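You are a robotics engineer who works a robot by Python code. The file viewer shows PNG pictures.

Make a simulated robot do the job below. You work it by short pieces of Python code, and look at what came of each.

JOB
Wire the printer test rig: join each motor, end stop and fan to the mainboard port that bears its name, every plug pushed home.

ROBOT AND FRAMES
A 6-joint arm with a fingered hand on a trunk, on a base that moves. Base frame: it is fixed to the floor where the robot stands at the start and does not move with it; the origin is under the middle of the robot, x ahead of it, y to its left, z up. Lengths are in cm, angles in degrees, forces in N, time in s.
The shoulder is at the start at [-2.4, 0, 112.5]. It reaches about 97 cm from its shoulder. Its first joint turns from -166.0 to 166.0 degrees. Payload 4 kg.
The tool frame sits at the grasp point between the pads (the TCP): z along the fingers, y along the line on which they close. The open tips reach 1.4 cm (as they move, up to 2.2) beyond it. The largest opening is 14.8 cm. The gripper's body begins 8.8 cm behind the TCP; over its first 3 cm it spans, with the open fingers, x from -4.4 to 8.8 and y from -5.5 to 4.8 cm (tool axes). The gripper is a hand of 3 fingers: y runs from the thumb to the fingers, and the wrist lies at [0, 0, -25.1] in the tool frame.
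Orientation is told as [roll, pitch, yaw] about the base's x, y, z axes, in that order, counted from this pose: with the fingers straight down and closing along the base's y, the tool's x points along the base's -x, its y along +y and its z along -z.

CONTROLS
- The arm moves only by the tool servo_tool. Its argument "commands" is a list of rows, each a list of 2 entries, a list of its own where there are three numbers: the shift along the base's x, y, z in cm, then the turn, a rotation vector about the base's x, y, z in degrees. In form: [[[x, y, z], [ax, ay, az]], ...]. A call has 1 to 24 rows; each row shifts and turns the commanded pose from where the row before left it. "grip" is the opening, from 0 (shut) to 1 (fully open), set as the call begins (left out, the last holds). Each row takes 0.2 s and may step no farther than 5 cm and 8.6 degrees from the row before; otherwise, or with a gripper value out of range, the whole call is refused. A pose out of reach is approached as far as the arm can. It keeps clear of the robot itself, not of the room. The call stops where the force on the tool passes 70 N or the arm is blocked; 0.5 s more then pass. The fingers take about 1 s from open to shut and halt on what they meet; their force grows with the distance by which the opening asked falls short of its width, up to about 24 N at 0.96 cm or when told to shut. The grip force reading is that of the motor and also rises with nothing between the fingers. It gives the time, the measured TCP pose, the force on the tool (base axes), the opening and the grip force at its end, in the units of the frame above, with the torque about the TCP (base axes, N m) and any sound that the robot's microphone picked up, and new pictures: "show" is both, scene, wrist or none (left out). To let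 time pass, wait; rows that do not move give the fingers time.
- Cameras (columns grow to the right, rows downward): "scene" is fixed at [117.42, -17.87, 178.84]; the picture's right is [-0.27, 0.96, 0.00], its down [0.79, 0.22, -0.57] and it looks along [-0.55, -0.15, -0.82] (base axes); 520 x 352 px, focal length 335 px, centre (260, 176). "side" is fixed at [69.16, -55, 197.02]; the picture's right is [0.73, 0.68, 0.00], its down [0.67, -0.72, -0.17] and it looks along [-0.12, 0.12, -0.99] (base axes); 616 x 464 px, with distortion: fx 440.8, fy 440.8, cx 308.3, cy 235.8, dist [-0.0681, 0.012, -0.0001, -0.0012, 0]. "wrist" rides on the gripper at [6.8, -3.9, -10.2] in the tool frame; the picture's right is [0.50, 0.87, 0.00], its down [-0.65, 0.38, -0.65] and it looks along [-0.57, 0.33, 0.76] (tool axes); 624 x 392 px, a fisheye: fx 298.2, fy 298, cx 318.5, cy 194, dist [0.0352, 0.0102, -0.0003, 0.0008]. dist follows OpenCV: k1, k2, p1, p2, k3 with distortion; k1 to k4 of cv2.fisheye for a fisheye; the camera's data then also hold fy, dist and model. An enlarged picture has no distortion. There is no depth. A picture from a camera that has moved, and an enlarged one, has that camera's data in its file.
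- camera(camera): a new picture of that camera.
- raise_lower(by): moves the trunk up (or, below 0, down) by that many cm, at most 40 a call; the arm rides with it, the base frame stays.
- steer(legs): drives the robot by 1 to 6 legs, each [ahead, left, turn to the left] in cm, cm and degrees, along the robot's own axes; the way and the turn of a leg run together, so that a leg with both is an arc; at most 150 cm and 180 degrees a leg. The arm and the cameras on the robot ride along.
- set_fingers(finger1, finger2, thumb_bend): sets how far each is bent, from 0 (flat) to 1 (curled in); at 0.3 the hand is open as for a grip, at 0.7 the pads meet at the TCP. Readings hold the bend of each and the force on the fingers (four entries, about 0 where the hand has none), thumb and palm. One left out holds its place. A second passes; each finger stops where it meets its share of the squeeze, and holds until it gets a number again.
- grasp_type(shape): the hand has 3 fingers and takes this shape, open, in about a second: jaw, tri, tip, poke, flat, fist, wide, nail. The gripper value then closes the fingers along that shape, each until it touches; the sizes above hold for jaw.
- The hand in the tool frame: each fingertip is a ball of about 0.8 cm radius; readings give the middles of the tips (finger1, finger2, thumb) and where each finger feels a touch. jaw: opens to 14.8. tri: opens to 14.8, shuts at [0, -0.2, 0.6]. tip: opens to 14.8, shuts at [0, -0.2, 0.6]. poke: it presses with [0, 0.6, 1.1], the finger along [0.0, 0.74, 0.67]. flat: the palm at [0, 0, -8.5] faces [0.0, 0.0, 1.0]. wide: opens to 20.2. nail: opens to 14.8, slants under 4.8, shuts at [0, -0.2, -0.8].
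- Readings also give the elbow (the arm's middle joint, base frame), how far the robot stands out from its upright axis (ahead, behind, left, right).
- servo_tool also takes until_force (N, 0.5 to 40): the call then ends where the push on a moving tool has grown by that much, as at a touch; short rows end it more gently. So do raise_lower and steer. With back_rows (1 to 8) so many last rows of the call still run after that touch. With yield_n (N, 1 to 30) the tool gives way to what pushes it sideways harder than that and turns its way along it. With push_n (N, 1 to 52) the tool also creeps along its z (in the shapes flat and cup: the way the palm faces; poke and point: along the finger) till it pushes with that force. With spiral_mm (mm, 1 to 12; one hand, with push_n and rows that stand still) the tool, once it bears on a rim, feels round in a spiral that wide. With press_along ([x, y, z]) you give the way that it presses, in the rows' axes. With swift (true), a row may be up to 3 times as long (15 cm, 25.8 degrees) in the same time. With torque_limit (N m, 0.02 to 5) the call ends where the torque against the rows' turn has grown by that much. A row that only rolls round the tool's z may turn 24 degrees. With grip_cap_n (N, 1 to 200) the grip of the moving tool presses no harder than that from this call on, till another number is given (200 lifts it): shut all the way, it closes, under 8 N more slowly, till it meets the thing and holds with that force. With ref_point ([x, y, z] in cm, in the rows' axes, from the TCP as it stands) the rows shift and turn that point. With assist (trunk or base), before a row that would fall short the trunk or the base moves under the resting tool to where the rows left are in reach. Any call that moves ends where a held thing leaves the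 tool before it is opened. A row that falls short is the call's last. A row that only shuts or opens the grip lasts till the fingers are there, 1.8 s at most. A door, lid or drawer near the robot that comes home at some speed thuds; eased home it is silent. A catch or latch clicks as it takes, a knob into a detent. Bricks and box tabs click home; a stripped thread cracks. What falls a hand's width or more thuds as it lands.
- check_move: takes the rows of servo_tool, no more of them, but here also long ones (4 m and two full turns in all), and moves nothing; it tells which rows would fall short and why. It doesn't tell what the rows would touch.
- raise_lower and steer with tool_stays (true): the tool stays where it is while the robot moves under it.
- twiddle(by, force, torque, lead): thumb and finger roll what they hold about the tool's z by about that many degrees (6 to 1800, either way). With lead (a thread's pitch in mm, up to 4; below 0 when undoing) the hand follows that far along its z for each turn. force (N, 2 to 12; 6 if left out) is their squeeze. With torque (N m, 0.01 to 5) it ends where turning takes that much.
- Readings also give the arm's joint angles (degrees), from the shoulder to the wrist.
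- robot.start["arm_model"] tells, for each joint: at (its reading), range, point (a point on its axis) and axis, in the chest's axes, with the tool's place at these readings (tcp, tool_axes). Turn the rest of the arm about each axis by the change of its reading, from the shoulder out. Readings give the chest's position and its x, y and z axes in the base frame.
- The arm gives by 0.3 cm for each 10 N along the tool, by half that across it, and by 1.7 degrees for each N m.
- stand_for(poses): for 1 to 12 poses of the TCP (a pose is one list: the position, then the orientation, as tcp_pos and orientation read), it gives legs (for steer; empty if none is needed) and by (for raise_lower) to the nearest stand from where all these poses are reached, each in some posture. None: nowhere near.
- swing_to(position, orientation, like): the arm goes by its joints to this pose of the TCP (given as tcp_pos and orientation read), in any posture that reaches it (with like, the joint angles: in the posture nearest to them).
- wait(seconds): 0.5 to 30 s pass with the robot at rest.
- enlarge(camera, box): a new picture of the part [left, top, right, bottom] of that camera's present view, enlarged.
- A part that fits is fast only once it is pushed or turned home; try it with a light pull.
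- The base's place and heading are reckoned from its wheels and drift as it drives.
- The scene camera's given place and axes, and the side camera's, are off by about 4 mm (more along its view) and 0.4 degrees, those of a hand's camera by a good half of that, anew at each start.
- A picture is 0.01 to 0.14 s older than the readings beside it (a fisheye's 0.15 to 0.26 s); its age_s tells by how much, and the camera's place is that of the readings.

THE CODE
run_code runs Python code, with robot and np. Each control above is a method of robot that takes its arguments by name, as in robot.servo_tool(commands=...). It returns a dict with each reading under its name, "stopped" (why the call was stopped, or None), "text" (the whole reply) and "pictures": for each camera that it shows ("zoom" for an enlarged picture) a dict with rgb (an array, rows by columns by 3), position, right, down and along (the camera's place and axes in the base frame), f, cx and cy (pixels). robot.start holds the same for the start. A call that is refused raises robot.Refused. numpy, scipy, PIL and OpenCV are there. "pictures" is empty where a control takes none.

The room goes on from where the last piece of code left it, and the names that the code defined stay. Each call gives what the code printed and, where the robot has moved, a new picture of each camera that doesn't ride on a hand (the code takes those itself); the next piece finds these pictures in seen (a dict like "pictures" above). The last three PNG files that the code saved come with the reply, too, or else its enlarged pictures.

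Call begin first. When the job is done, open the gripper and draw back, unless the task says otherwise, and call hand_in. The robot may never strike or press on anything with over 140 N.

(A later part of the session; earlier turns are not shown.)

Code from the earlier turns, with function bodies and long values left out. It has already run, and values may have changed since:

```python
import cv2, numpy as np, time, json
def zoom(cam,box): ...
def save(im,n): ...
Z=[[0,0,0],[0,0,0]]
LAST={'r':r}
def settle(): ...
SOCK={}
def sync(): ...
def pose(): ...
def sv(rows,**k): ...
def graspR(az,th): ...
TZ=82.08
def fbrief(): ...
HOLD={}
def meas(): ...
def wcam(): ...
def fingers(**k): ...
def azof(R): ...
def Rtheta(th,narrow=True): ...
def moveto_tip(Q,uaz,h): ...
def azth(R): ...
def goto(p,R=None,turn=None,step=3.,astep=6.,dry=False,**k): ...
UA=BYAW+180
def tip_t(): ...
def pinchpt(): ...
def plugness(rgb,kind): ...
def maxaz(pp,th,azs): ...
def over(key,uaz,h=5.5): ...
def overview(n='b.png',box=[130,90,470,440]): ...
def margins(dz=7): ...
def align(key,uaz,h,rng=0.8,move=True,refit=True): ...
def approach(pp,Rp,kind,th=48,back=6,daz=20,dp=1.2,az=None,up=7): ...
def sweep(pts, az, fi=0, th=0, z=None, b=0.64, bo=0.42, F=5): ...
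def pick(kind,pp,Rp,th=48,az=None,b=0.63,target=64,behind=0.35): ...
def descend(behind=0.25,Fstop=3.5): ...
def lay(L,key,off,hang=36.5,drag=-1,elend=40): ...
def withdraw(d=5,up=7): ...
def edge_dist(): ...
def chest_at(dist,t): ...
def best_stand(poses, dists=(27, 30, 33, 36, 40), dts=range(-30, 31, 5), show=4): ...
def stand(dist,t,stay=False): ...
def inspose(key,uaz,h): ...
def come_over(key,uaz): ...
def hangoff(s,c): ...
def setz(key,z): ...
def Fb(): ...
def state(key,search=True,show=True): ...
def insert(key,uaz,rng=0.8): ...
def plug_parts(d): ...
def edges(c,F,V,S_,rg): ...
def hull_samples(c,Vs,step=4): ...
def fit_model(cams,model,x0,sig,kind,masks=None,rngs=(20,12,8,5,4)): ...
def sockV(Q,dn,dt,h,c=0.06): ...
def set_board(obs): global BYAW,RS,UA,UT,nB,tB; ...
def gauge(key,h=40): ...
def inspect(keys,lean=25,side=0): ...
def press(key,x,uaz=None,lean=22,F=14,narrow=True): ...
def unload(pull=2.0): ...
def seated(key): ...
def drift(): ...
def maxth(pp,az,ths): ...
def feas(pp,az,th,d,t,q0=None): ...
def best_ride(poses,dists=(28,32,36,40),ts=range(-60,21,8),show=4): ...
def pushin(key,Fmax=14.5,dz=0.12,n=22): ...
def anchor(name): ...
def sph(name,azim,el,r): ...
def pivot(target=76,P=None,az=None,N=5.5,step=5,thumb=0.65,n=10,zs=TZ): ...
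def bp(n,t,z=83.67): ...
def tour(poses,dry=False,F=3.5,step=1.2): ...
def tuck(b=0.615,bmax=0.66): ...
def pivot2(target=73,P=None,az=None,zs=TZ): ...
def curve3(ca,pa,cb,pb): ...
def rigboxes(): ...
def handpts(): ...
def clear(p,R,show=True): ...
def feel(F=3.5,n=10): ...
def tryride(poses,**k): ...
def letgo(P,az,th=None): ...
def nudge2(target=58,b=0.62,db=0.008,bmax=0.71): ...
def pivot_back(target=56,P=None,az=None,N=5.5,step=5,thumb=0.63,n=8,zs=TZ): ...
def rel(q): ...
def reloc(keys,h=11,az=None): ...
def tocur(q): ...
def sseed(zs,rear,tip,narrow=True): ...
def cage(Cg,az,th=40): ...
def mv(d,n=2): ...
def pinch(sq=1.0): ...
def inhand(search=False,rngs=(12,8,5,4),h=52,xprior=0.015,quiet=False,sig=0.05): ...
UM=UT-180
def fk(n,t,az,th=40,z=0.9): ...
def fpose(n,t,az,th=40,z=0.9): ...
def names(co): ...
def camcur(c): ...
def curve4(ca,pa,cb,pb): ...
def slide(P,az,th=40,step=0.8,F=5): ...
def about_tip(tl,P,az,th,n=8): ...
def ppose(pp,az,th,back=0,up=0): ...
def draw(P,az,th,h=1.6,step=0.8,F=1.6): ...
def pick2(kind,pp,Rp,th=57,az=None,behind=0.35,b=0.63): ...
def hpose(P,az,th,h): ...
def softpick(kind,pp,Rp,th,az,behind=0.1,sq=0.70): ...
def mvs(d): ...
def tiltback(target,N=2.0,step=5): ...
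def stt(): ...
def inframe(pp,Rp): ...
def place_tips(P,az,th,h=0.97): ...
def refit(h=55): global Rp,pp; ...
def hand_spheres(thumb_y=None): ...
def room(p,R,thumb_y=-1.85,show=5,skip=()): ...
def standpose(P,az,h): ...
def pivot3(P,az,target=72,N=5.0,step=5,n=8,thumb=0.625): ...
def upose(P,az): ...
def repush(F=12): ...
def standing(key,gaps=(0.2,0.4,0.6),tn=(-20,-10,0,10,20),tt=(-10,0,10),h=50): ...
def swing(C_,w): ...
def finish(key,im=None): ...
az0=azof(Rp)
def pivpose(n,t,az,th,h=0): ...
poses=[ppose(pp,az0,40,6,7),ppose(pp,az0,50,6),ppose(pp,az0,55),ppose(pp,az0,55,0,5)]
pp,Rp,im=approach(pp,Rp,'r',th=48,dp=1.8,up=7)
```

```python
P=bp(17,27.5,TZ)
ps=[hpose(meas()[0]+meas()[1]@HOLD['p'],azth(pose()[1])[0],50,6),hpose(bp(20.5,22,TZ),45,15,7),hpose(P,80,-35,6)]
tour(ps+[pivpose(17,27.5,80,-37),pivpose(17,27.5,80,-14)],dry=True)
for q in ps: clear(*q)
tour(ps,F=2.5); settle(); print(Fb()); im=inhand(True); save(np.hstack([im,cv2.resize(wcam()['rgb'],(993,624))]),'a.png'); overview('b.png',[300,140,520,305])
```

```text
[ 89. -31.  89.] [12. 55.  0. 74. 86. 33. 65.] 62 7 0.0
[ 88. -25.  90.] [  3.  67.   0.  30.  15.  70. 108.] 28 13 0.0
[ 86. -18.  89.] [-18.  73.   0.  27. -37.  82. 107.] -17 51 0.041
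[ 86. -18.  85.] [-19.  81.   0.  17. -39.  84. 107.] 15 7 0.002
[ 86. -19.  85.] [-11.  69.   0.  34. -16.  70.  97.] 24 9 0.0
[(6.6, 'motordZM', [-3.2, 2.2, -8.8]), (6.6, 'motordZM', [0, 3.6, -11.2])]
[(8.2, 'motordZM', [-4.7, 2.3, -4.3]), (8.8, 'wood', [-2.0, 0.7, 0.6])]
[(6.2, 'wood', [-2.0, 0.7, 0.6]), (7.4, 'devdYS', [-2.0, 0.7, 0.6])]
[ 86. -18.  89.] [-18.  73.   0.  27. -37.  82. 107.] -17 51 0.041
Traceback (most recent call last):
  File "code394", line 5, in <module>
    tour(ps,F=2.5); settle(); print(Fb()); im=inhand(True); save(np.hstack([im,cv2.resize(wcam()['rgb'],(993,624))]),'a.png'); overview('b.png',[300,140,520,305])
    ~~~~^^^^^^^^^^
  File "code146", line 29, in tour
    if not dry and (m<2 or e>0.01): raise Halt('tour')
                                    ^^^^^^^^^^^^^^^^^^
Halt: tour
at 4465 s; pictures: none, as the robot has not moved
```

```python
P=bp(14.5,29,TZ)
ps=[hpose(meas()[0]+meas()[1]@HOLD['p'],azth(pose()[1])[0],50,6),hpose(bp(19,23.5,TZ),52,15,7),hpose(P,95,-35,6)]
tour(ps+[pivpose(14.5,29,95,-37),pivpose(14.5,29,95,-14)],dry=True)
for q in ps: clear(*q)
tour(ps,F=2.5); settle(); print(Fb()); im=inhand(True); save(np.hstack([im,cv2.resize(wcam()['rgb'],(993,624))]),'a.png'); overview('b.png',[300,140,520,305])
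```

```text
[ 89. -31.  89.] [12. 55.  0. 74. 86. 33. 65.] 62 7 0.0
[ 87. -23.  90.] [  2.  63.   0.  38.  16.  68. 101.] 36 13 0.0
[ 84. -16.  89.] [-20.  57.   0.  61. -44.  61. 110.] 29 7 0.0
[ 84. -16.  85.] [-20.  61.   0.  59. -47.  60. 114.] 55 2 0.001
[ 84. -17.  85.] [-12.  59.   0.  55. -18.  57.  88.] 53 8 0.0
[(6.6, 'motordZM', [-3.2, 2.2, -8.8]), (6.6, 'motordZM', [0, 3.6, -11.2])]
[(7.6, 'wood', [-2.0, 0.7, 0.6]), (7.6, 'motordZM', [-4.7, 2.3, -4.3])]
[(5.4, 'wood', [-2.0, 0.7, 0.6]), (6.4, 'devdYS', [-2.0, 0.7, 0.6])]
[-0.14 -0.1  -0.24]
inhand p [0.08 0.11 0.92] xm 0.09 theta 52.3 ax 0.6 roll -1.3 pinch along -0.39 up 0.16 {'n': [(96, 155)], 'rms': 0.01}
at 4474 s; pictures: scene, side, a.png, b.png
```

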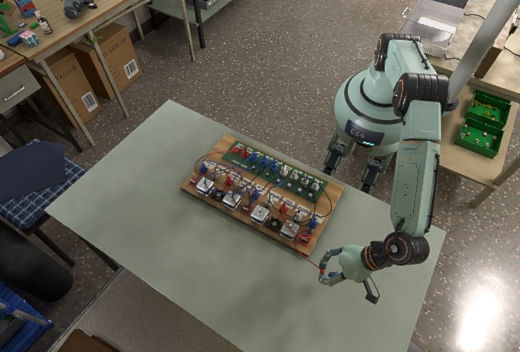

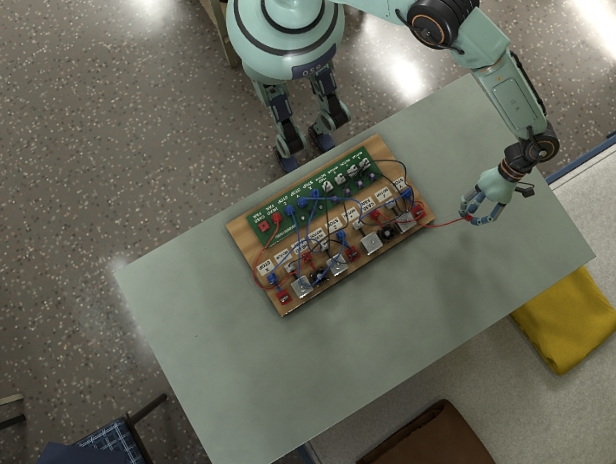

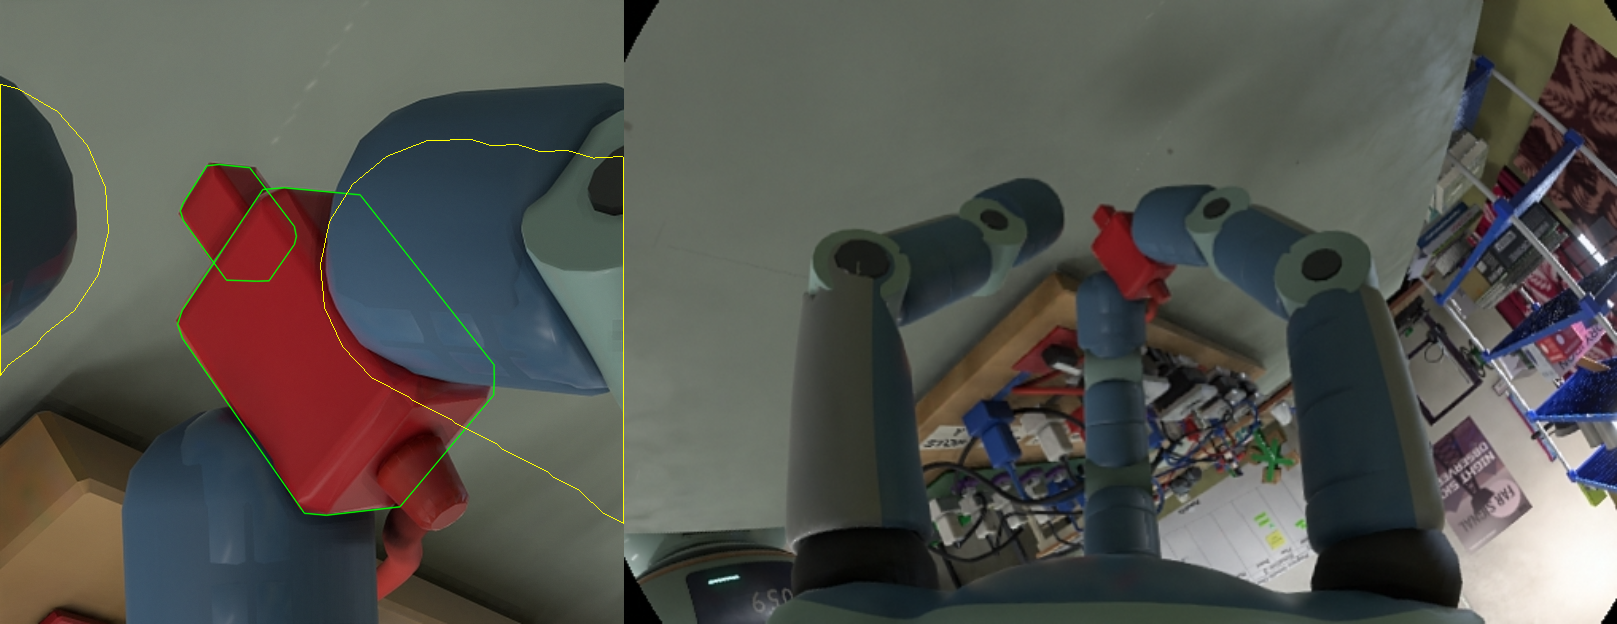

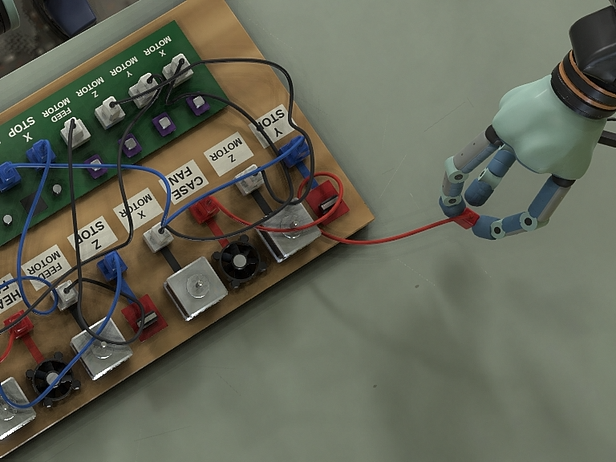

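```python
im=pivot2(target=74,P=P[:2],az=95); fbrief(); save(im,'a.png')
```

```text
thumb 0.615 below tip by 0.24 f 0.0 theta 52.3 up 0.17
  thumb 0.623 below tip by 0.14 f 0.0 theta 52.4 up 0.18
  thumb 0.631 below tip by -0.05 f 0.0 theta 52.4 up 0.18
stands: tip z 81.96 [-0.02, 0.12, 5.9] [10.4, 10.2, 0.0, 0.0, 1.4, 0.1]
  th -33 theta 58.6 lean -1.2 along -0.31 up 0.21 [0.67, -0.5, 6.3] 0.0 [(94, 153)]
  th -28 theta 62.9 lean -0.5 along -0.30 up 0.20 [0.02, -0.79, 5.93] 0.0 [(92, 151)]
  th -23 theta 66.8 lean 0.5 along -0.29 up 0.12 [-0.21, -0.89, 5.37] 0.0 [(85, 145)]
  th -18 theta 73.3 lean -1.0 along -0.25 up 0.13 [0.84, -1.29, 5.41] 0.1 [(83, 141)]
  th -13 theta 78.0 lean -0.7 along -0.20 up 0.18 [0.3, -1.05, 5.23] 0.0 [(84, 141)]
inhand p [0.09 0.28 0.86] xm 0.09 theta 65.6 ax -0.2 roll -1.0 pinch along -0.31 up 0.14 {'n': [(89, 147)], 'rms': 0.009}
bend [0.67, 0.68, 0.61] tips [[1.36, 0.35, 0.48], [-1.25, 0.21, 0.57], [0.02, -2.58, 0.6]] ff [9.4, 9.4, 0.0, 0.0, 0.1, 0.0] touch [[0.99, 0.26, 0.48], [-0.73, 0.23, 0.52], None] F [0.8, 0.1, 0.8]
at 4496 s; pictures: scene, side, a.png
```

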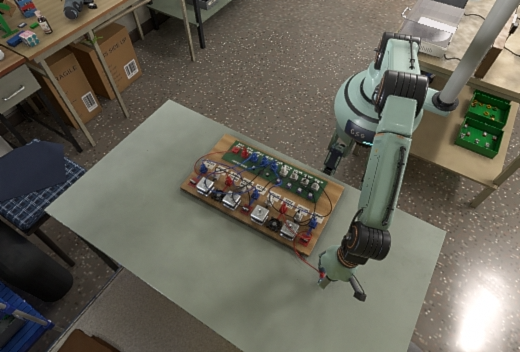

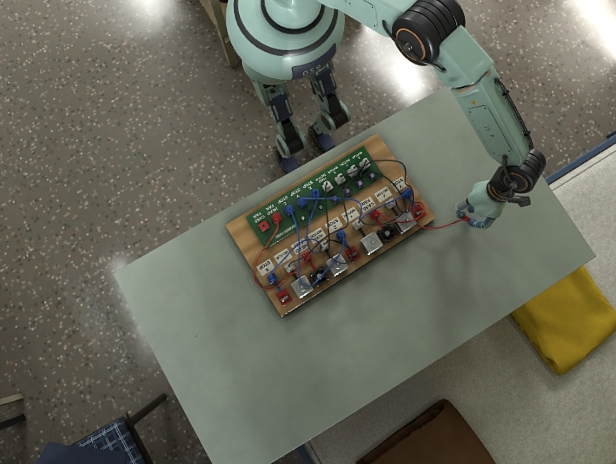

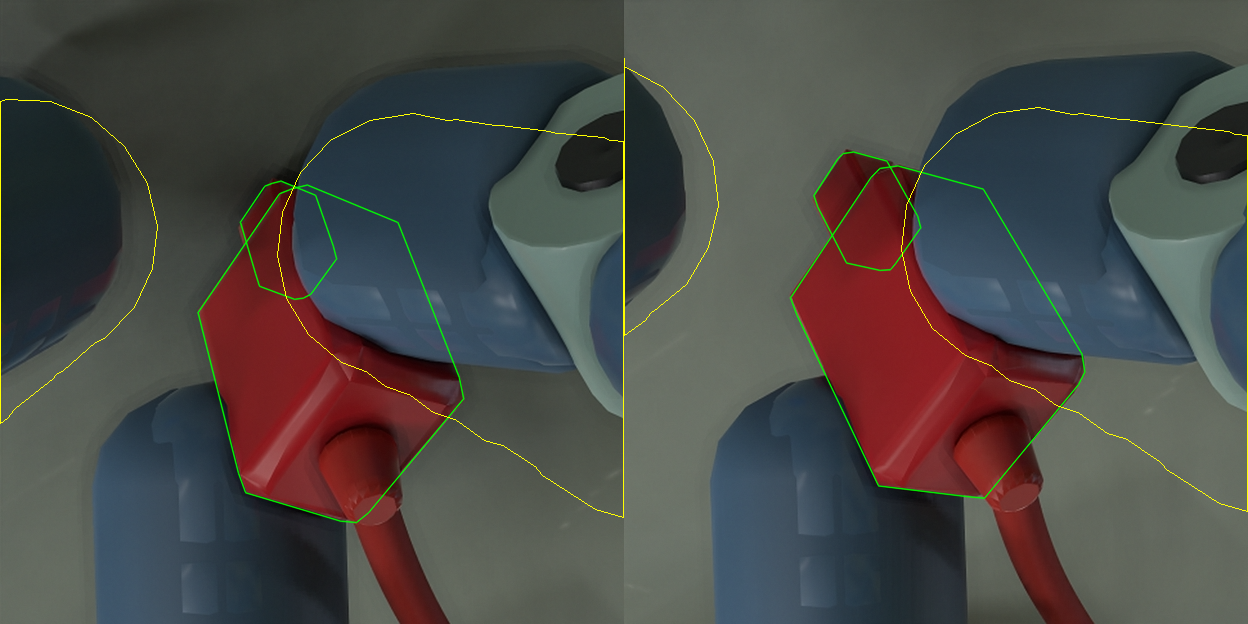

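```python
im=pivot2(target=83,P=P[:2],az=95); fbrief(); save(im,'a.png')
```

```text
thumb 0.615 below tip by -0.18 f 0.0 theta 65.5 up 0.16
stands: tip z 81.94 [-0.62, 0.02, 6.4] [10.4, 10.6, 0.1, 0.1, 0.0, 0.0]
  th -19 theta 73.5 lean -2.9 along -0.16 up 0.12 [0.08, -0.82, 7.11] 0.0 [(86, 143)]
  th -14 theta 75.9 lean -0.1 along -0.18 up 0.11 [-0.41, -0.77, 4.81] 0.1 [(83, 141)]
  th -10 theta 79.9 lean 0.4 along -0.17 up 0.12 [-0.12, -1.15, 4.68] 0.0 [(83, 138)]
  th -4 theta 86.7 lean -1.2 along -0.13 up 0.15 [-0.71, -1.15, 5.66] 0.1 [(76, 127)]
inhand p [0.07 0.32 0.8 ] xm 0.08 theta 74.4 ax -0.6 roll -1.8 pinch along -0.26 up 0.11 {'n': [(86, 143)], 'rms': 0.007}
bend [0.67, 0.68, 0.6] tips [[1.36, 0.35, 0.48], [-1.25, 0.21, 0.57], [-0.06, -2.67, 0.58]] ff [9.9, 9.8, 0.0, 0.0, 0.0, 0.0] touch [[0.93, 0.13, 0.48], [-0.76, 0.14, 0.47], None] F [0.3, 0.7, -0.7]
at 4514 s; pictures: scene, side, a.png
```

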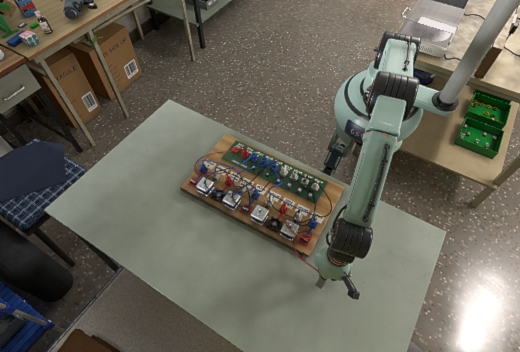

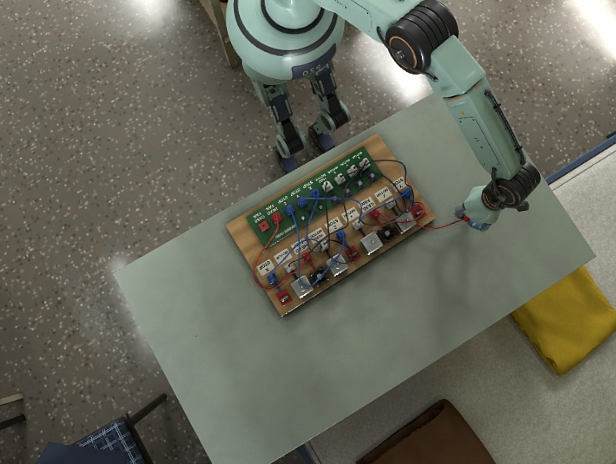

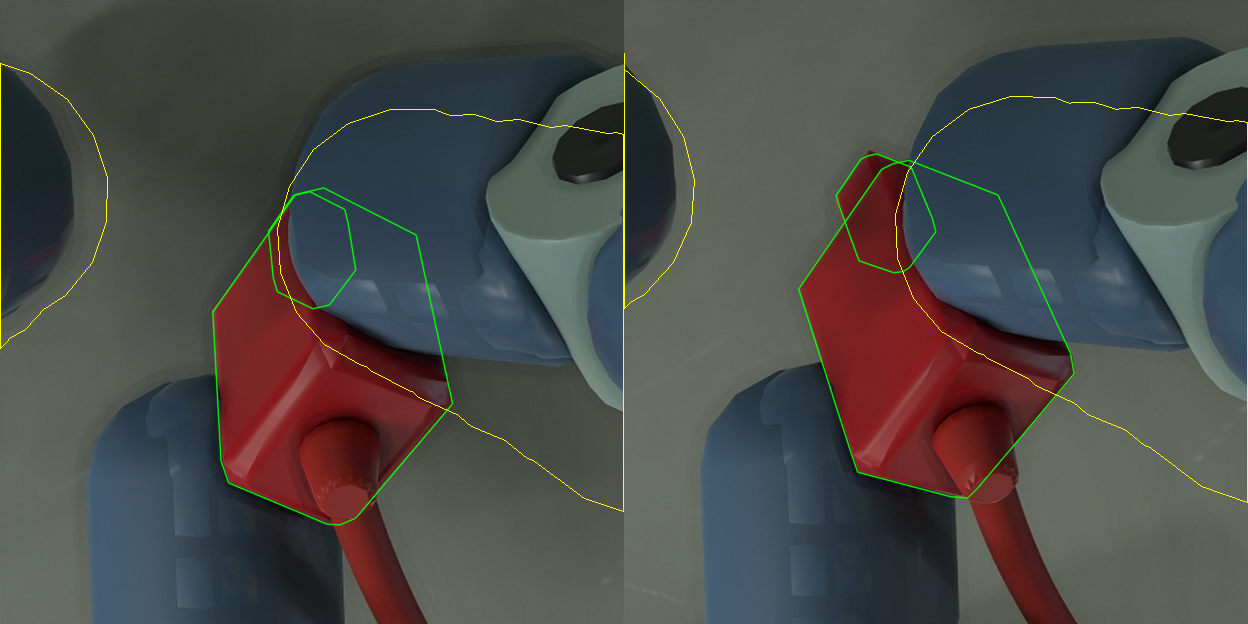

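```python
ps=[upose(sph('CF',38,20,24),95),upose(sph('CF',35,45,25),105),upose(sph('CF',30,70,26),130)]
tour(ps,dry=True)
tour(ps[:2],F=2.5); settle(); print(Fb()); overview('b.png',[300,120,520,285]); save(zoom('scene',[200,130,380,280])['rgb'],'c.png')
```

```text
[ 83. -15.  97.] [-14.  45.   0.  64. -19.  62.  87.] 53 4 0.002
[ 79. -19. 106.] [-10.  33.   0.  70. -17.  63.  71.] 52 4 0.0
[ 72. -25. 113.] [ 0. 18.  0. 84. -8. 57. 33.] 54 8 0.0
[0.15 0.02 0.07]
at 4524 s; pictures: scene, side, b.png, c.png
```

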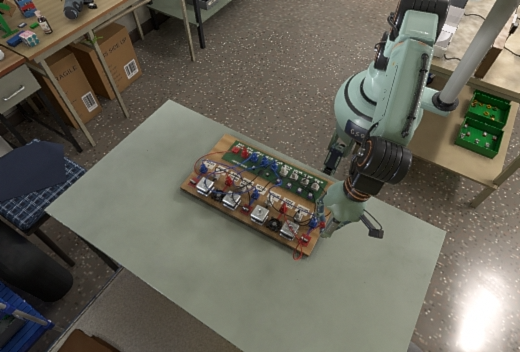

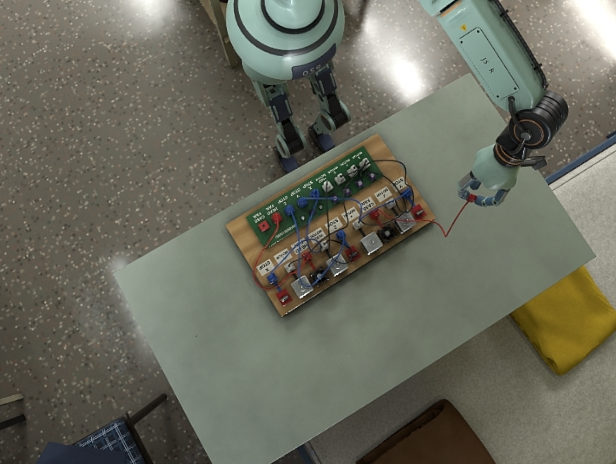

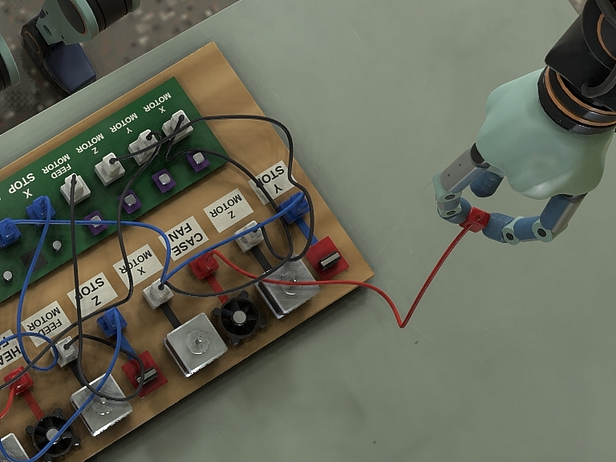

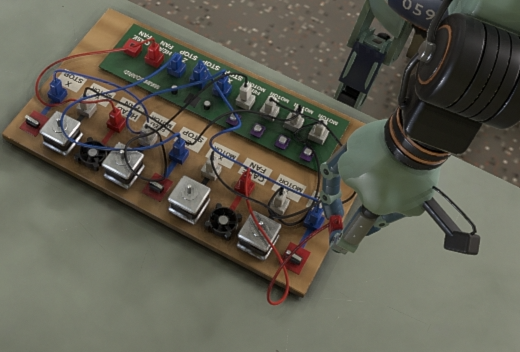

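```python
A=upose(sph('CF',30,68,27.5),125); B=upose(sph('CF',226,88,28.5),165); Cc=upose(sph('CF',226,62,28.5),210); Dd=upose(sph('CF',226,35,29),252)
tour([A],F=2.5); settle(); print(Fb())
tour([B,Cc,Dd,inspose('mCF',UM,9),inspose('mCF',UM,-1)],dry=True)
try: print(best_stand([B,Cc,Dd,inspose('mCF',UM,9),inspose('mCF',UM,-1)],dists=(28,31,34,37,40),dts=range(-60,1,5)))
except IndexError: print('none')
overview('b.png',[270,100,520,290])
```

```text
[ 0.03  0.08 -0.2 ]
[ 64. -31. 117.] [ 16.   9.   0.  91.  10.  59. -25.] 56 10 0.0
[ 55. -40. 114.] [ 35.  17.   0.  85.  21.  72. -92.] 43 9 0.0
[ 48. -47. 105.] [  43.   32.    0.   76.   16.   79. -140.] 32 7 0.002
[ 45. -51.  97.] [  47.   40.    0.   75.   16.   72. -146.] 26 2 0.002
[ 45. -51.  87.] [  46.   49.    0.   77.   17.   62. -149.] 23 3 0.002
(np.float64(45.89645612745553), 31, 2.3, 26, 18, [43.0, 52.0, 0.0, 70.0, 17.0, 65.0, -146.0])
(np.float64(45.54316051900524), 34, 2.3, 29, 18, [42.0, 55.0, 0.0, 63.0, 17.0, 69.0, -143.0])
(np.float64(45.376176473900045), 31, -2.7, 28, 19, [40.0, 47.0, 0.0, 81.0, 18.0, 59.0, -144.0])
(np.float64(45.19229986250674), 37, 2.3, 26, 17, [40.0, 59.0, 0.0, 54.0, 16.0, 73.0, -140.0])
(31, 2.3)
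at 4529 s; pictures: scene, side, b.png
```

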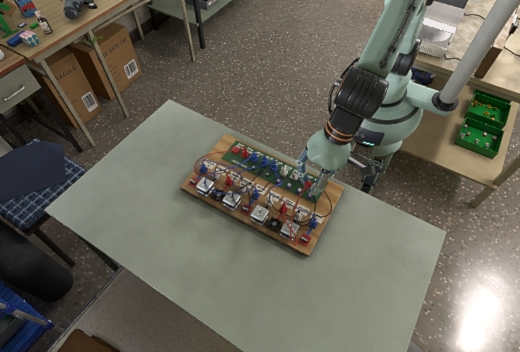

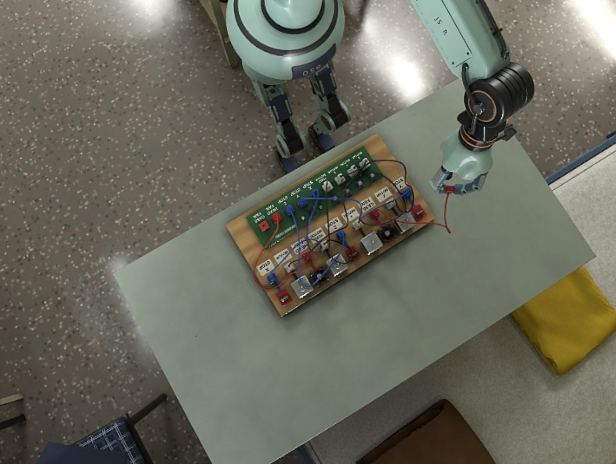

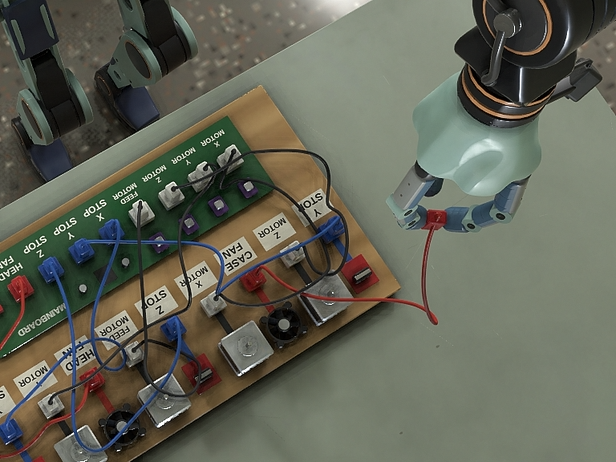

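```python
stand(31,0,True); sync()
tour([B],F=2.5); settle(); print(Fb()); save(zoom('scene',[200,90,380,260])['rgb'],'a.png')
tour([Cc],F=2.5); settle(); print(Fb()); overview('b.png',[220,110,460,320]); save(zoom('scene',[180,90,360,260])['rgb'],'c.png'); inhand(True)
```

```text
base [15.71, -4.57, -18.9] None
stand [31.2 -0.1]
[-0.   -0.29 -0.08]
[-0.25 -0.52 -0.19]
inhand p [0.08 0.31 0.8 ] xm 0.09 theta 73.1 ax -0.2 roll -1.6 pinch along -0.25 up 0.11 {'n': [(82, 142)], 'rms': 0.008}
at 4544 s; pictures: scene, side, a.png, b.png, c.png
```

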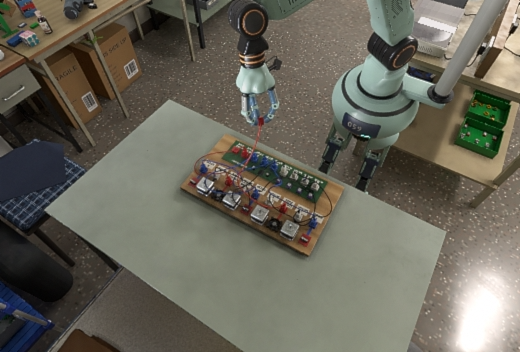

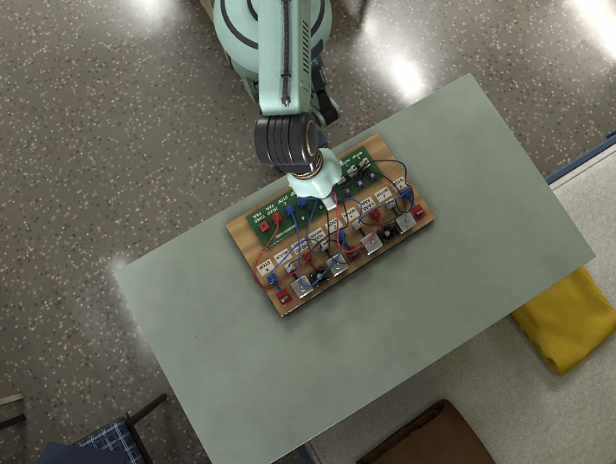

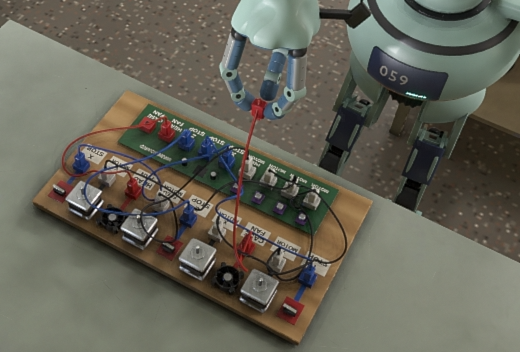

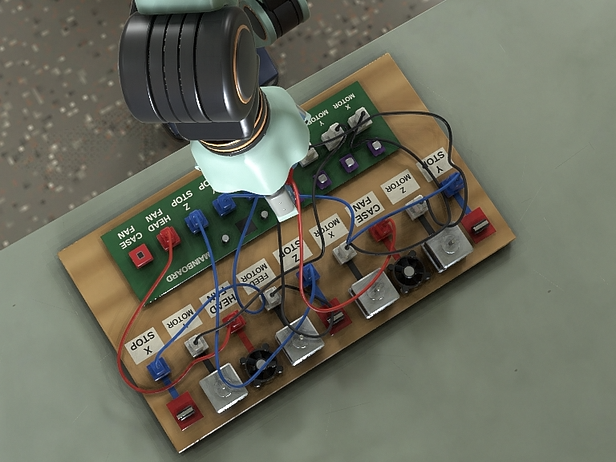

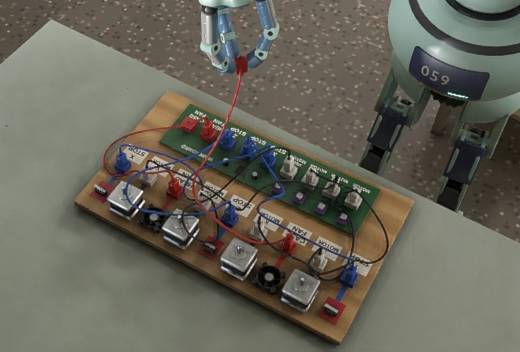

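```python
tour([Dd],F=2.5); settle(); print(Fb())
over('mCF',UM,h=6); print(Fb())
im=align('mCF',UM,4,rng=1.6); print(Fb()); fbrief()
save(np.hstack([im,cv2.resize(wcam()['rgb'],(993,624))]),'a.png'); overview('b.png',[210,140,440,330])
```

```text
[-0.07  0.31 -0.21]
t 4553.3 p [44.99, -51.09, 94.46] o [16.9, 0.2, -16.2] F [0.9, -0.1, 0.7] T [-0.03, 0.0, 0.01] w 1.74 ff 10.1 q [43.1, 43.9, 0.0, 73.7, 17.6, 70.5, -144.2]   []
[ 0.27  0.17 -0.43]
inhand p [0.09 0.31 0.79] xm 0.09 theta 73.6 ax -0.5 roll -1.9 pinch along -0.25 up 0.10 {'n': [(80, 143)], 'rms': 0.008}
slot [ 44.53 -50.72  85.8 ] 0.9 moved [-0.58 -0.02] tip-slot n,t,z [0.52 0.27 6.02] axis [ 0.01  0.01 -1.  ]
[-0.42  0.04  0.02]
bend [0.67, 0.68, 0.6] tips [[1.36, 0.35, 0.48], [-1.25, 0.21, 0.57], [-0.06, -2.67, 0.58]] ff [9.8, 9.8, 0.0, 0.0, 0.1, 0.0] touch [[0.84, 0.21, 0.49], [-0.7, 0.18, 0.49], None] F [-0.1, -0.3, -0.4]
at 4555 s; pictures: scene, side, b.png
```

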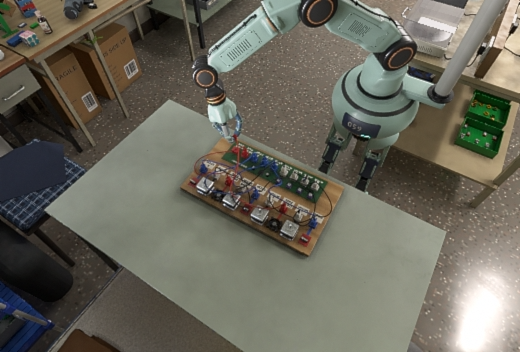

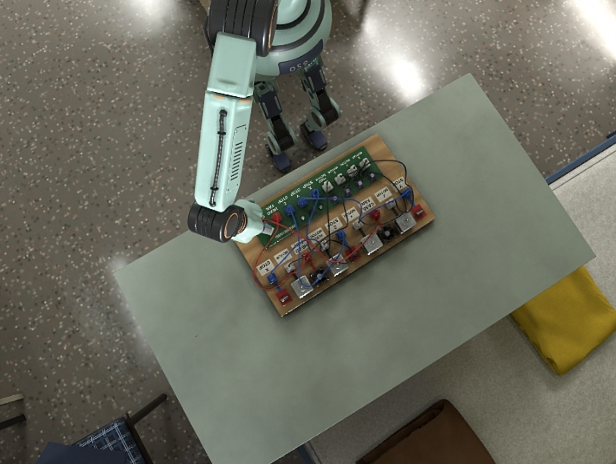

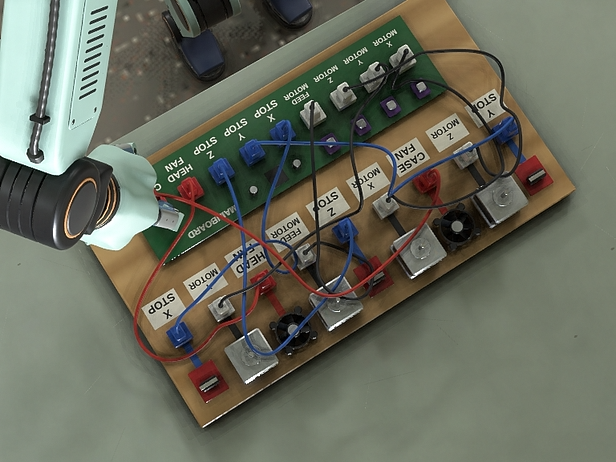

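```python
fingers(thumb_bend=0.607); sv([Z]);sv([Z]);sv([Z])
im=align('mCF',UM,2.4); print(Fb()); fbrief(); save(im,'a.png'); save(cv2.resize(wcam()['rgb'],(1248,784)),'b.png')
```

```text
inhand p [0.09 0.31 0.79] xm 0.09 theta 73.5 ax -0.3 roll -2.0 pinch along -0.24 up 0.11 {'n': [(83, 143)], 'rms': 0.008}
slot [ 44.59 -50.74  85.8 ] 0.9 moved [ 0.05 -0.03] tip-slot n,t,z [-0.05 -0.06  4.04] axis [-0.  0. -1.]
[ 0.   -0.07 -0.47]
bend [0.67, 0.68, 0.6] tips [[1.36, 0.35, 0.48], [-1.25, 0.21, 0.57], [-0.06, -2.67, 0.58]] ff [9.8, 9.7, 0.0, 0.0, 0.0, 0.0] touch [[0.91, 0.16, 0.52], [-0.69, 0.23, 0.58], None] F [-1.1, -0.1, 1.1]
at 4558 s; pictures: scene, side, a.png, b.png
```

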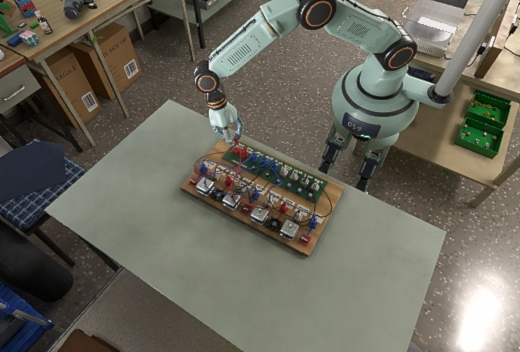

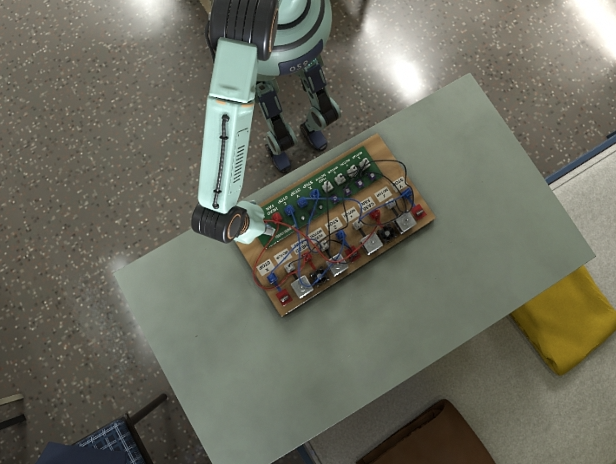

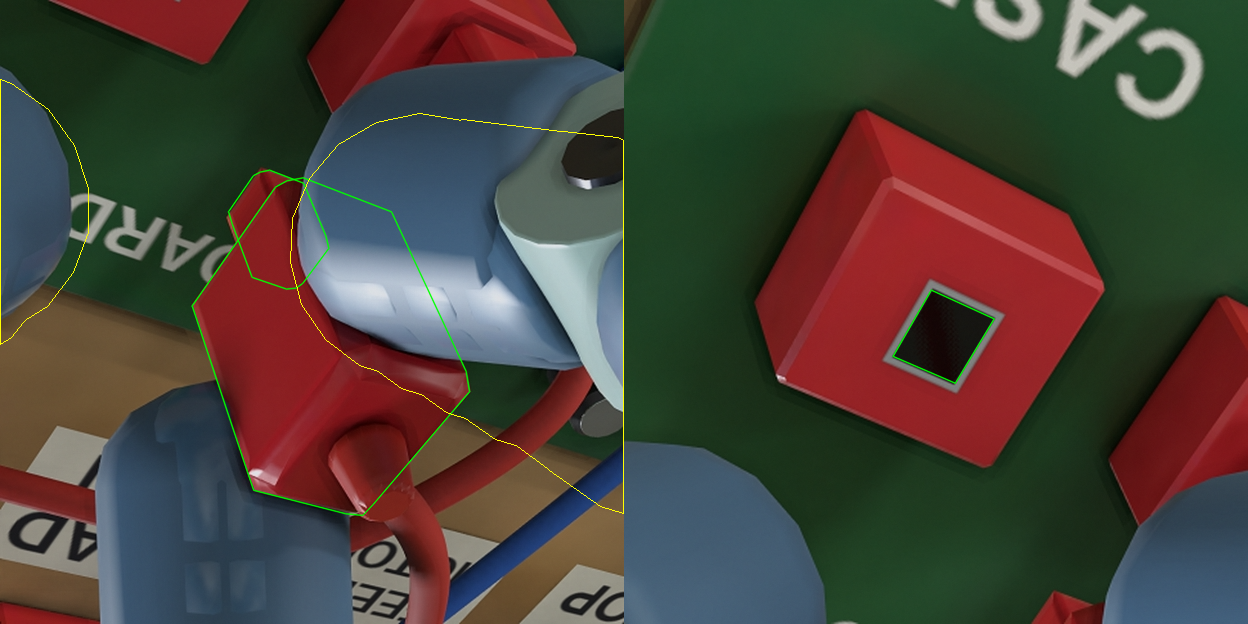

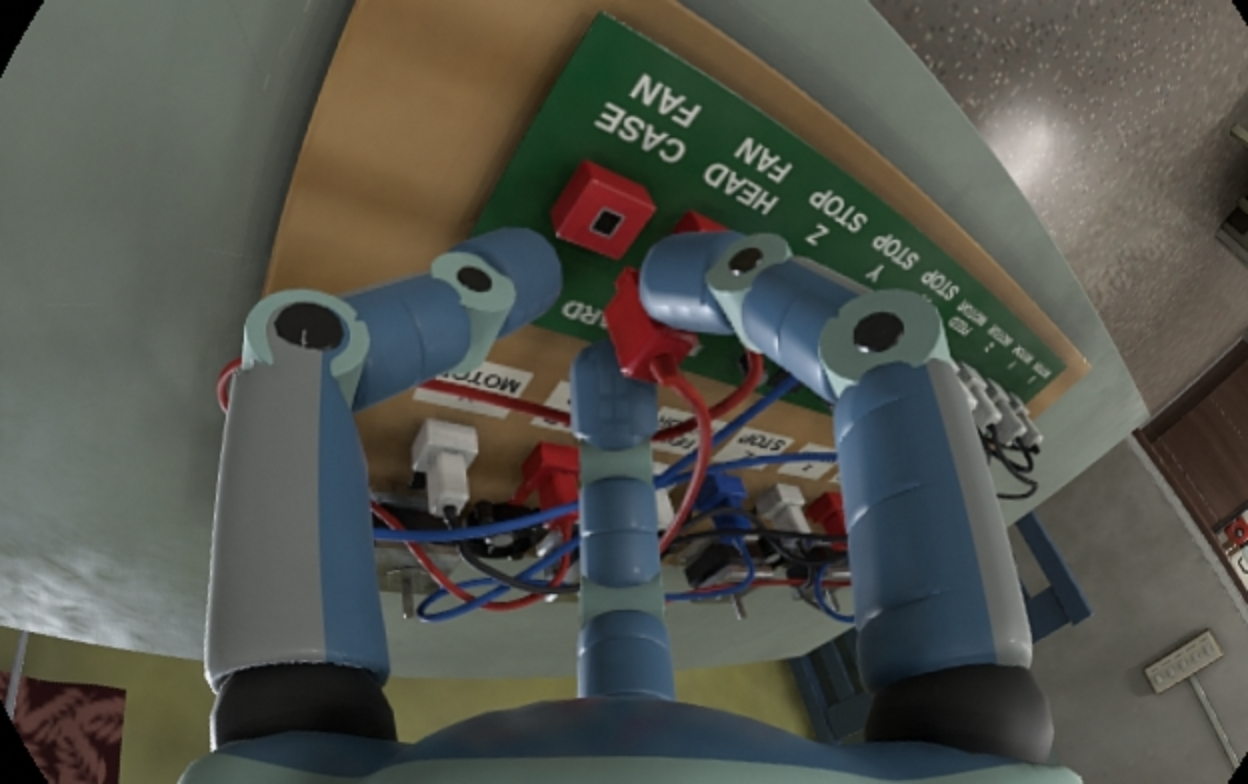

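```python
im=align('mCF',UM,0.35); print(Fb()); fbrief()
for b in (0.625,0.635,0.642):
    fingers(thumb_bend=b); sv([Z]);sv([Z]); fbrief(); im2,tilt,e=state('mCF')
    if LAST['r']['finger forces'][4]>0.4: break
save(cv2.resize(np.hstack([im,im2]),None,fx=0.8,fy=0.8,interpolation=cv2.INTER_AREA),'a.png')
```

```text
inhand p [0.09 0.31 0.79] xm 0.09 theta 73.7 ax -0.4 roll -1.9 pinch along -0.24 up 0.11 {'n': [(84, 143)], 'rms': 0.007}
slot [ 44.58 -50.71  85.8 ] 0.89 moved [-0.01  0.04] tip-slot n,t,z [0.05 0.05 2.38] axis [ 0. -0. -1.]
[0.38 0.03 0.08]
bend [0.67, 0.68, 0.6] tips [[1.36, 0.35, 0.48], [-1.25, 0.21, 0.57], [-0.06, -2.67, 0.58]] ff [9.7, 9.6, 0.1, 0.1, 0.0, 0.0] touch [[0.95, 0.2, 0.49], [-0.7, 0.27, 0.51], None] F [0.1, 0.4, -0.3]
bend [0.67, 0.68, 0.62] tips [[1.36, 0.35, 0.48], [-1.25, 0.21, 0.57], [-0.01, -2.36, 0.62]] ff [9.6, 9.6, 0.0, 0.0, 0.0, 0.0] touch [[0.86, 0.21, 0.55], [-0.66, 0.11, 0.58], None] F [0.1, -0.9, -0.6]
  tilt n,t [1. 1.] tip [-0.08 -0.1   0.33] pinch along -0.23 up 0.10 F [ 0.26  0.19 -0.04] [(77, 141)]
bend [0.67, 0.68, 0.63] tips [[1.36, 0.35, 0.48], [-1.25, 0.21, 0.57], [0.0, -2.05, 0.61]] ff [9.6, 9.7, 0.1, 0.0, 0.0, 0.0] touch [[0.92, 0.18, 0.5], [-0.72, 0.2, 0.5], None] F [0.2, -0.3, -0.7]
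  tilt n,t [1. 1.] tip [-0.06 -0.08  0.3 ] pinch along -0.26 up 0.12 F [ 0.33  0.13 -0.19] [(74, 142)]
bend [0.67, 0.68, 0.64] tips [[1.36, 0.35, 0.48], [-1.25, 0.21, 0.57], [0.08, -1.97, 0.63]] ff [9.7, 9.7, 0.0, 0.1, 0.1, 0.0] touch [[0.93, 0.21, 0.48], [-0.71, 0.18, 0.48], None] F [0.1, 0.2, 0.2]
  tilt n,t [1. 1.] tip [-0.07 -0.09  0.31] pinch along -0.25 up 0.11 F [-0.08 -0.51 -0.22] [(76, 141)]
at 4564 s; pictures: scene, side, a.png
```

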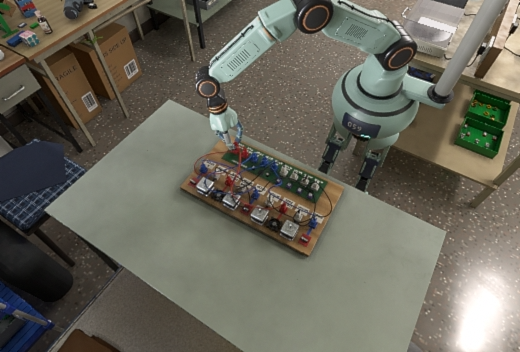

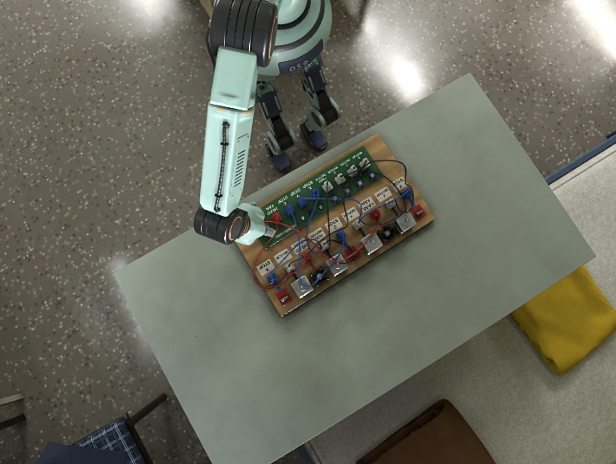

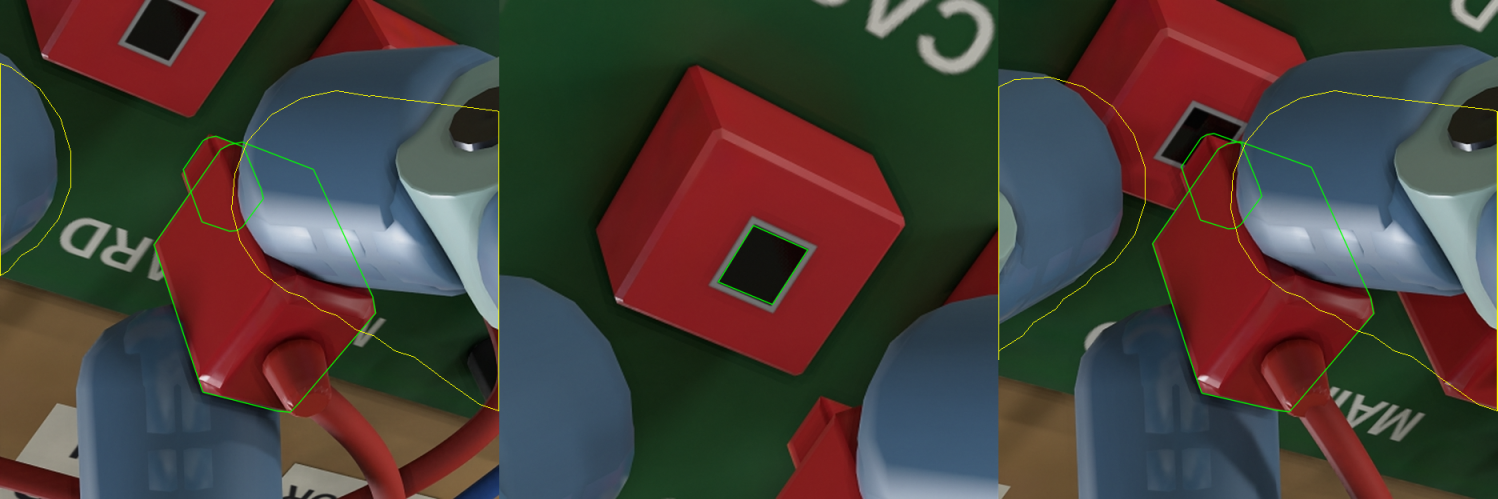

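```python
moveto_tip(SOCK['mCF'],UM,0.25); im2,tilt,e=state('mCF')
finish('mCF'); fbrief()
```

```text
tilt n,t [ 0. -0.] tip [0.01 0.06 0.29] pinch along -0.25 up 0.12 F [0.04 0.19 0.01] [(75, 141)]
0.24:-0.0(-0.0,-0.2) 0.12:0.2(0.1,-0.2) -0.02:0.0(0.4,0.0) -0.11:1.3(0.6,-0.5) -0.22:1.8(0.3,-0.1) -0.26:3.2(0.9,-0.4) -0.30:4.2(0.1,-0.2) -0.41:5.3(0.6,-0.3)[-2,-4 d-0.31] -0.43:6.2(-0.3,-0.4)[-3,-3 d-0.41] -0.49:8.3(-0.4,-0.9)[-4,-7 d-0.40] -0.47:8.4(-0.0,-0.8)[-5,-6 d-0.45] -0.55:7.5(0.3,-0.7)[1,0 d-0.64] -0.79:7.3(-0.5,-0.1)['heard: snap'] -0.87:7.6(0.1,-1.1) -0.89:9.0(1.2,-0.9) -0.91:11.3(-0.0,-1.3) -0.94:13.6(0.6,-0.5) -0.86:15.6(0.3,-0.1)
mCF gap 0.03 tilt -1.1 -1.0 shift [ 0.01 -0.04 -0.1 ] [(318, 353)] 0.007
seated mCF 18
bend [0.62, 0.62, 0.64] tips [[1.93, 1.1, 0.53], [-1.87, 1.09, 0.59], [-0.04, -2.03, 0.64]] ff [0.1, 0.1, 0.0, 0.0, 0.1, 0.0] touch None F [1.1, -0.4, 0.2]
at 4586 s; pictures: scene, side, a.png
```

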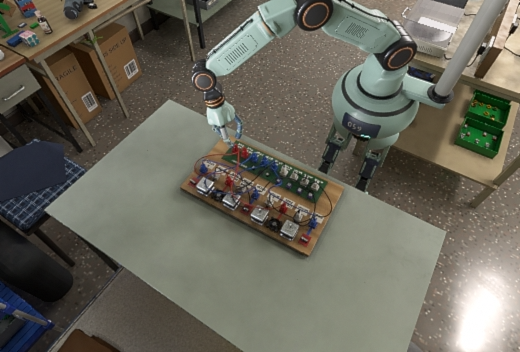

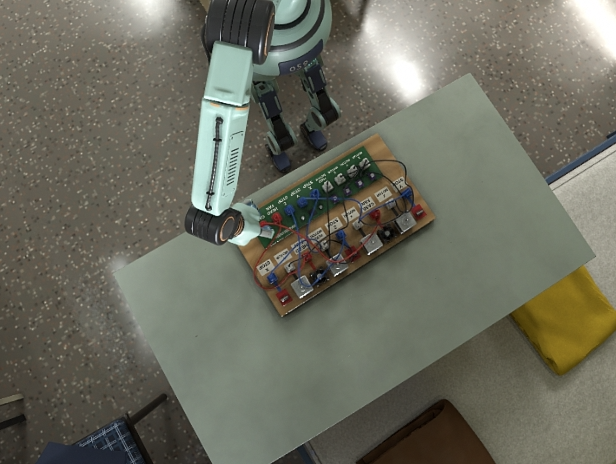

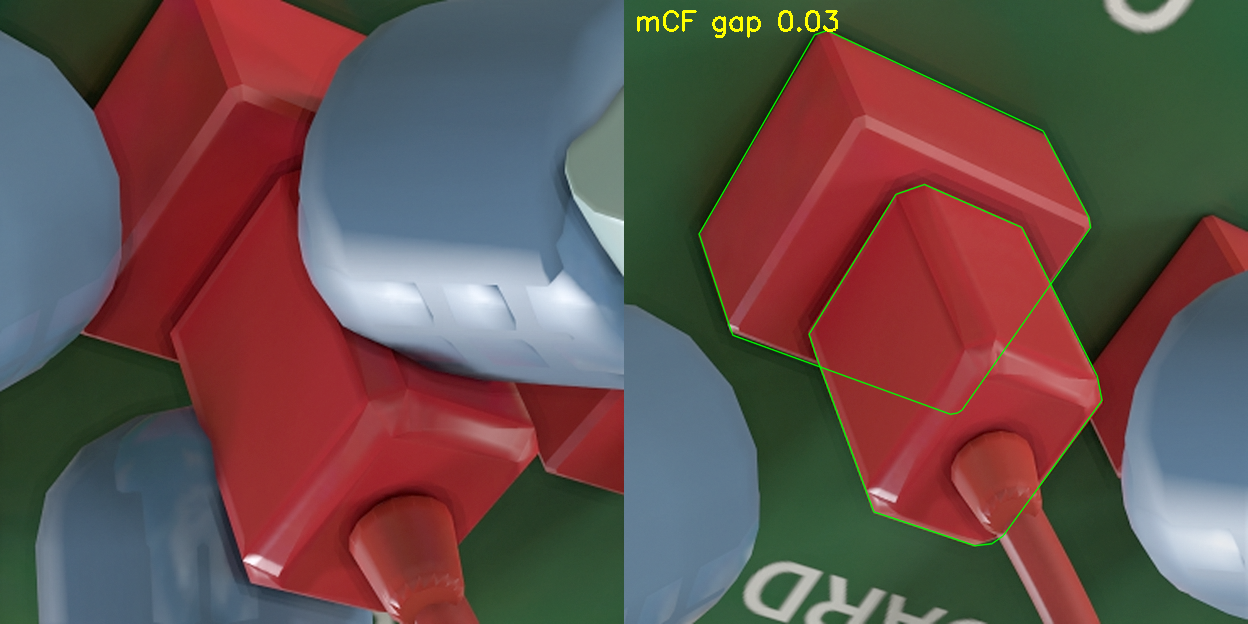

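```python
fingers(thumb_bend=0.58); withdraw(); fingers(finger1=0.57,finger2=0.57,thumb_bend=0.57)
def ipose(key,lean=25,side=0,h=3.2,back=4.0):
    R=graspR(UA+side,-lean); return (SOCK[key]+[0,0,h]-R[:,2]*back,R)
MK=['mCF','mHF','mZS','mYS','mXS','mFM','mZM','mYM','mXM']; DK=['dYS','dZM','dCF','dXM','dZS','dFM','dHF','dYM','dXS']
tryride([ipose('mCF',back=9)]+[ipose(k) for k in ['mCF','mXS','mXM']],dists=(36,38,40),ts=range(-30,9,6))
tryride([ipose('dYS',back=9)]+[ipose(k) for k in ['dYS','dZS','dXS']],dists=(30,36,38,40),ts=range(-30,9,6))
overview('b.png',[215,120,465,330])
```

```text
(np.float64(31.1), 40, 6, 26, 9, [44.0, 41.0, 0.0, 86.0, 41.0, 36.0, -76.0], [13.0, 22.0, 0.0, 121.0, 56.0, 9.0, -67.0])
(np.float64(27.1), 38, 6, 22, 9, [46.0, 39.0, 0.0, 90.0, 43.0, 35.0, -79.0], [13.0, 20.0, 0.0, 125.0, 68.0, 8.0, -80.0])
(np.float64(23.7), 36, 6, 18, 9, [47.0, 38.0, 0.0, 93.0, 45.0, 35.0, -83.0], [14.0, 18.0, 0.0, 129.0, 80.0, 8.0, -93.0])
(np.float64(22.0), 40, 0, 23, 21, [40.0, 35.0, 0.0, 97.0, 45.0, 30.0, -77.0], [4.0, 20.0, 0.0, 124.0, 40.0, 4.0, -45.0])
(np.float64(33.6), 40, -12, 39, 35, [-16.0, 36.0, 0.0, 95.0, -24.0, 19.0, 35.0], [27.0, 43.0, 0.0, 81.0, 30.0, 30.0, -51.0])
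(np.float64(33.2), 40, 6, 37, 34, [4.0, 34.0, 0.0, 97.0, 9.0, 16.0, -13.0], [40.0, 64.0, 0.0, 39.0, 26.0, 54.0, -52.0])
(np.float64(33.1), 40, -6, 40, 39, [-9.0, 34.0, 0.0, 97.0, -16.0, 17.0, 22.0], [32.0, 48.0, 0.0, 71.0, 30.0, 36.0, -54.0])
(np.float64(32.7), 40, -30, 37, 31, [-33.0, 45.0, 0.0, 78.0, -31.0, 33.0, 54.0], [10.0, 34.0, 0.0, 98.0, 20.0, 17.0, -29.0])
at 4593 s; pictures: scene, side, b.png
```

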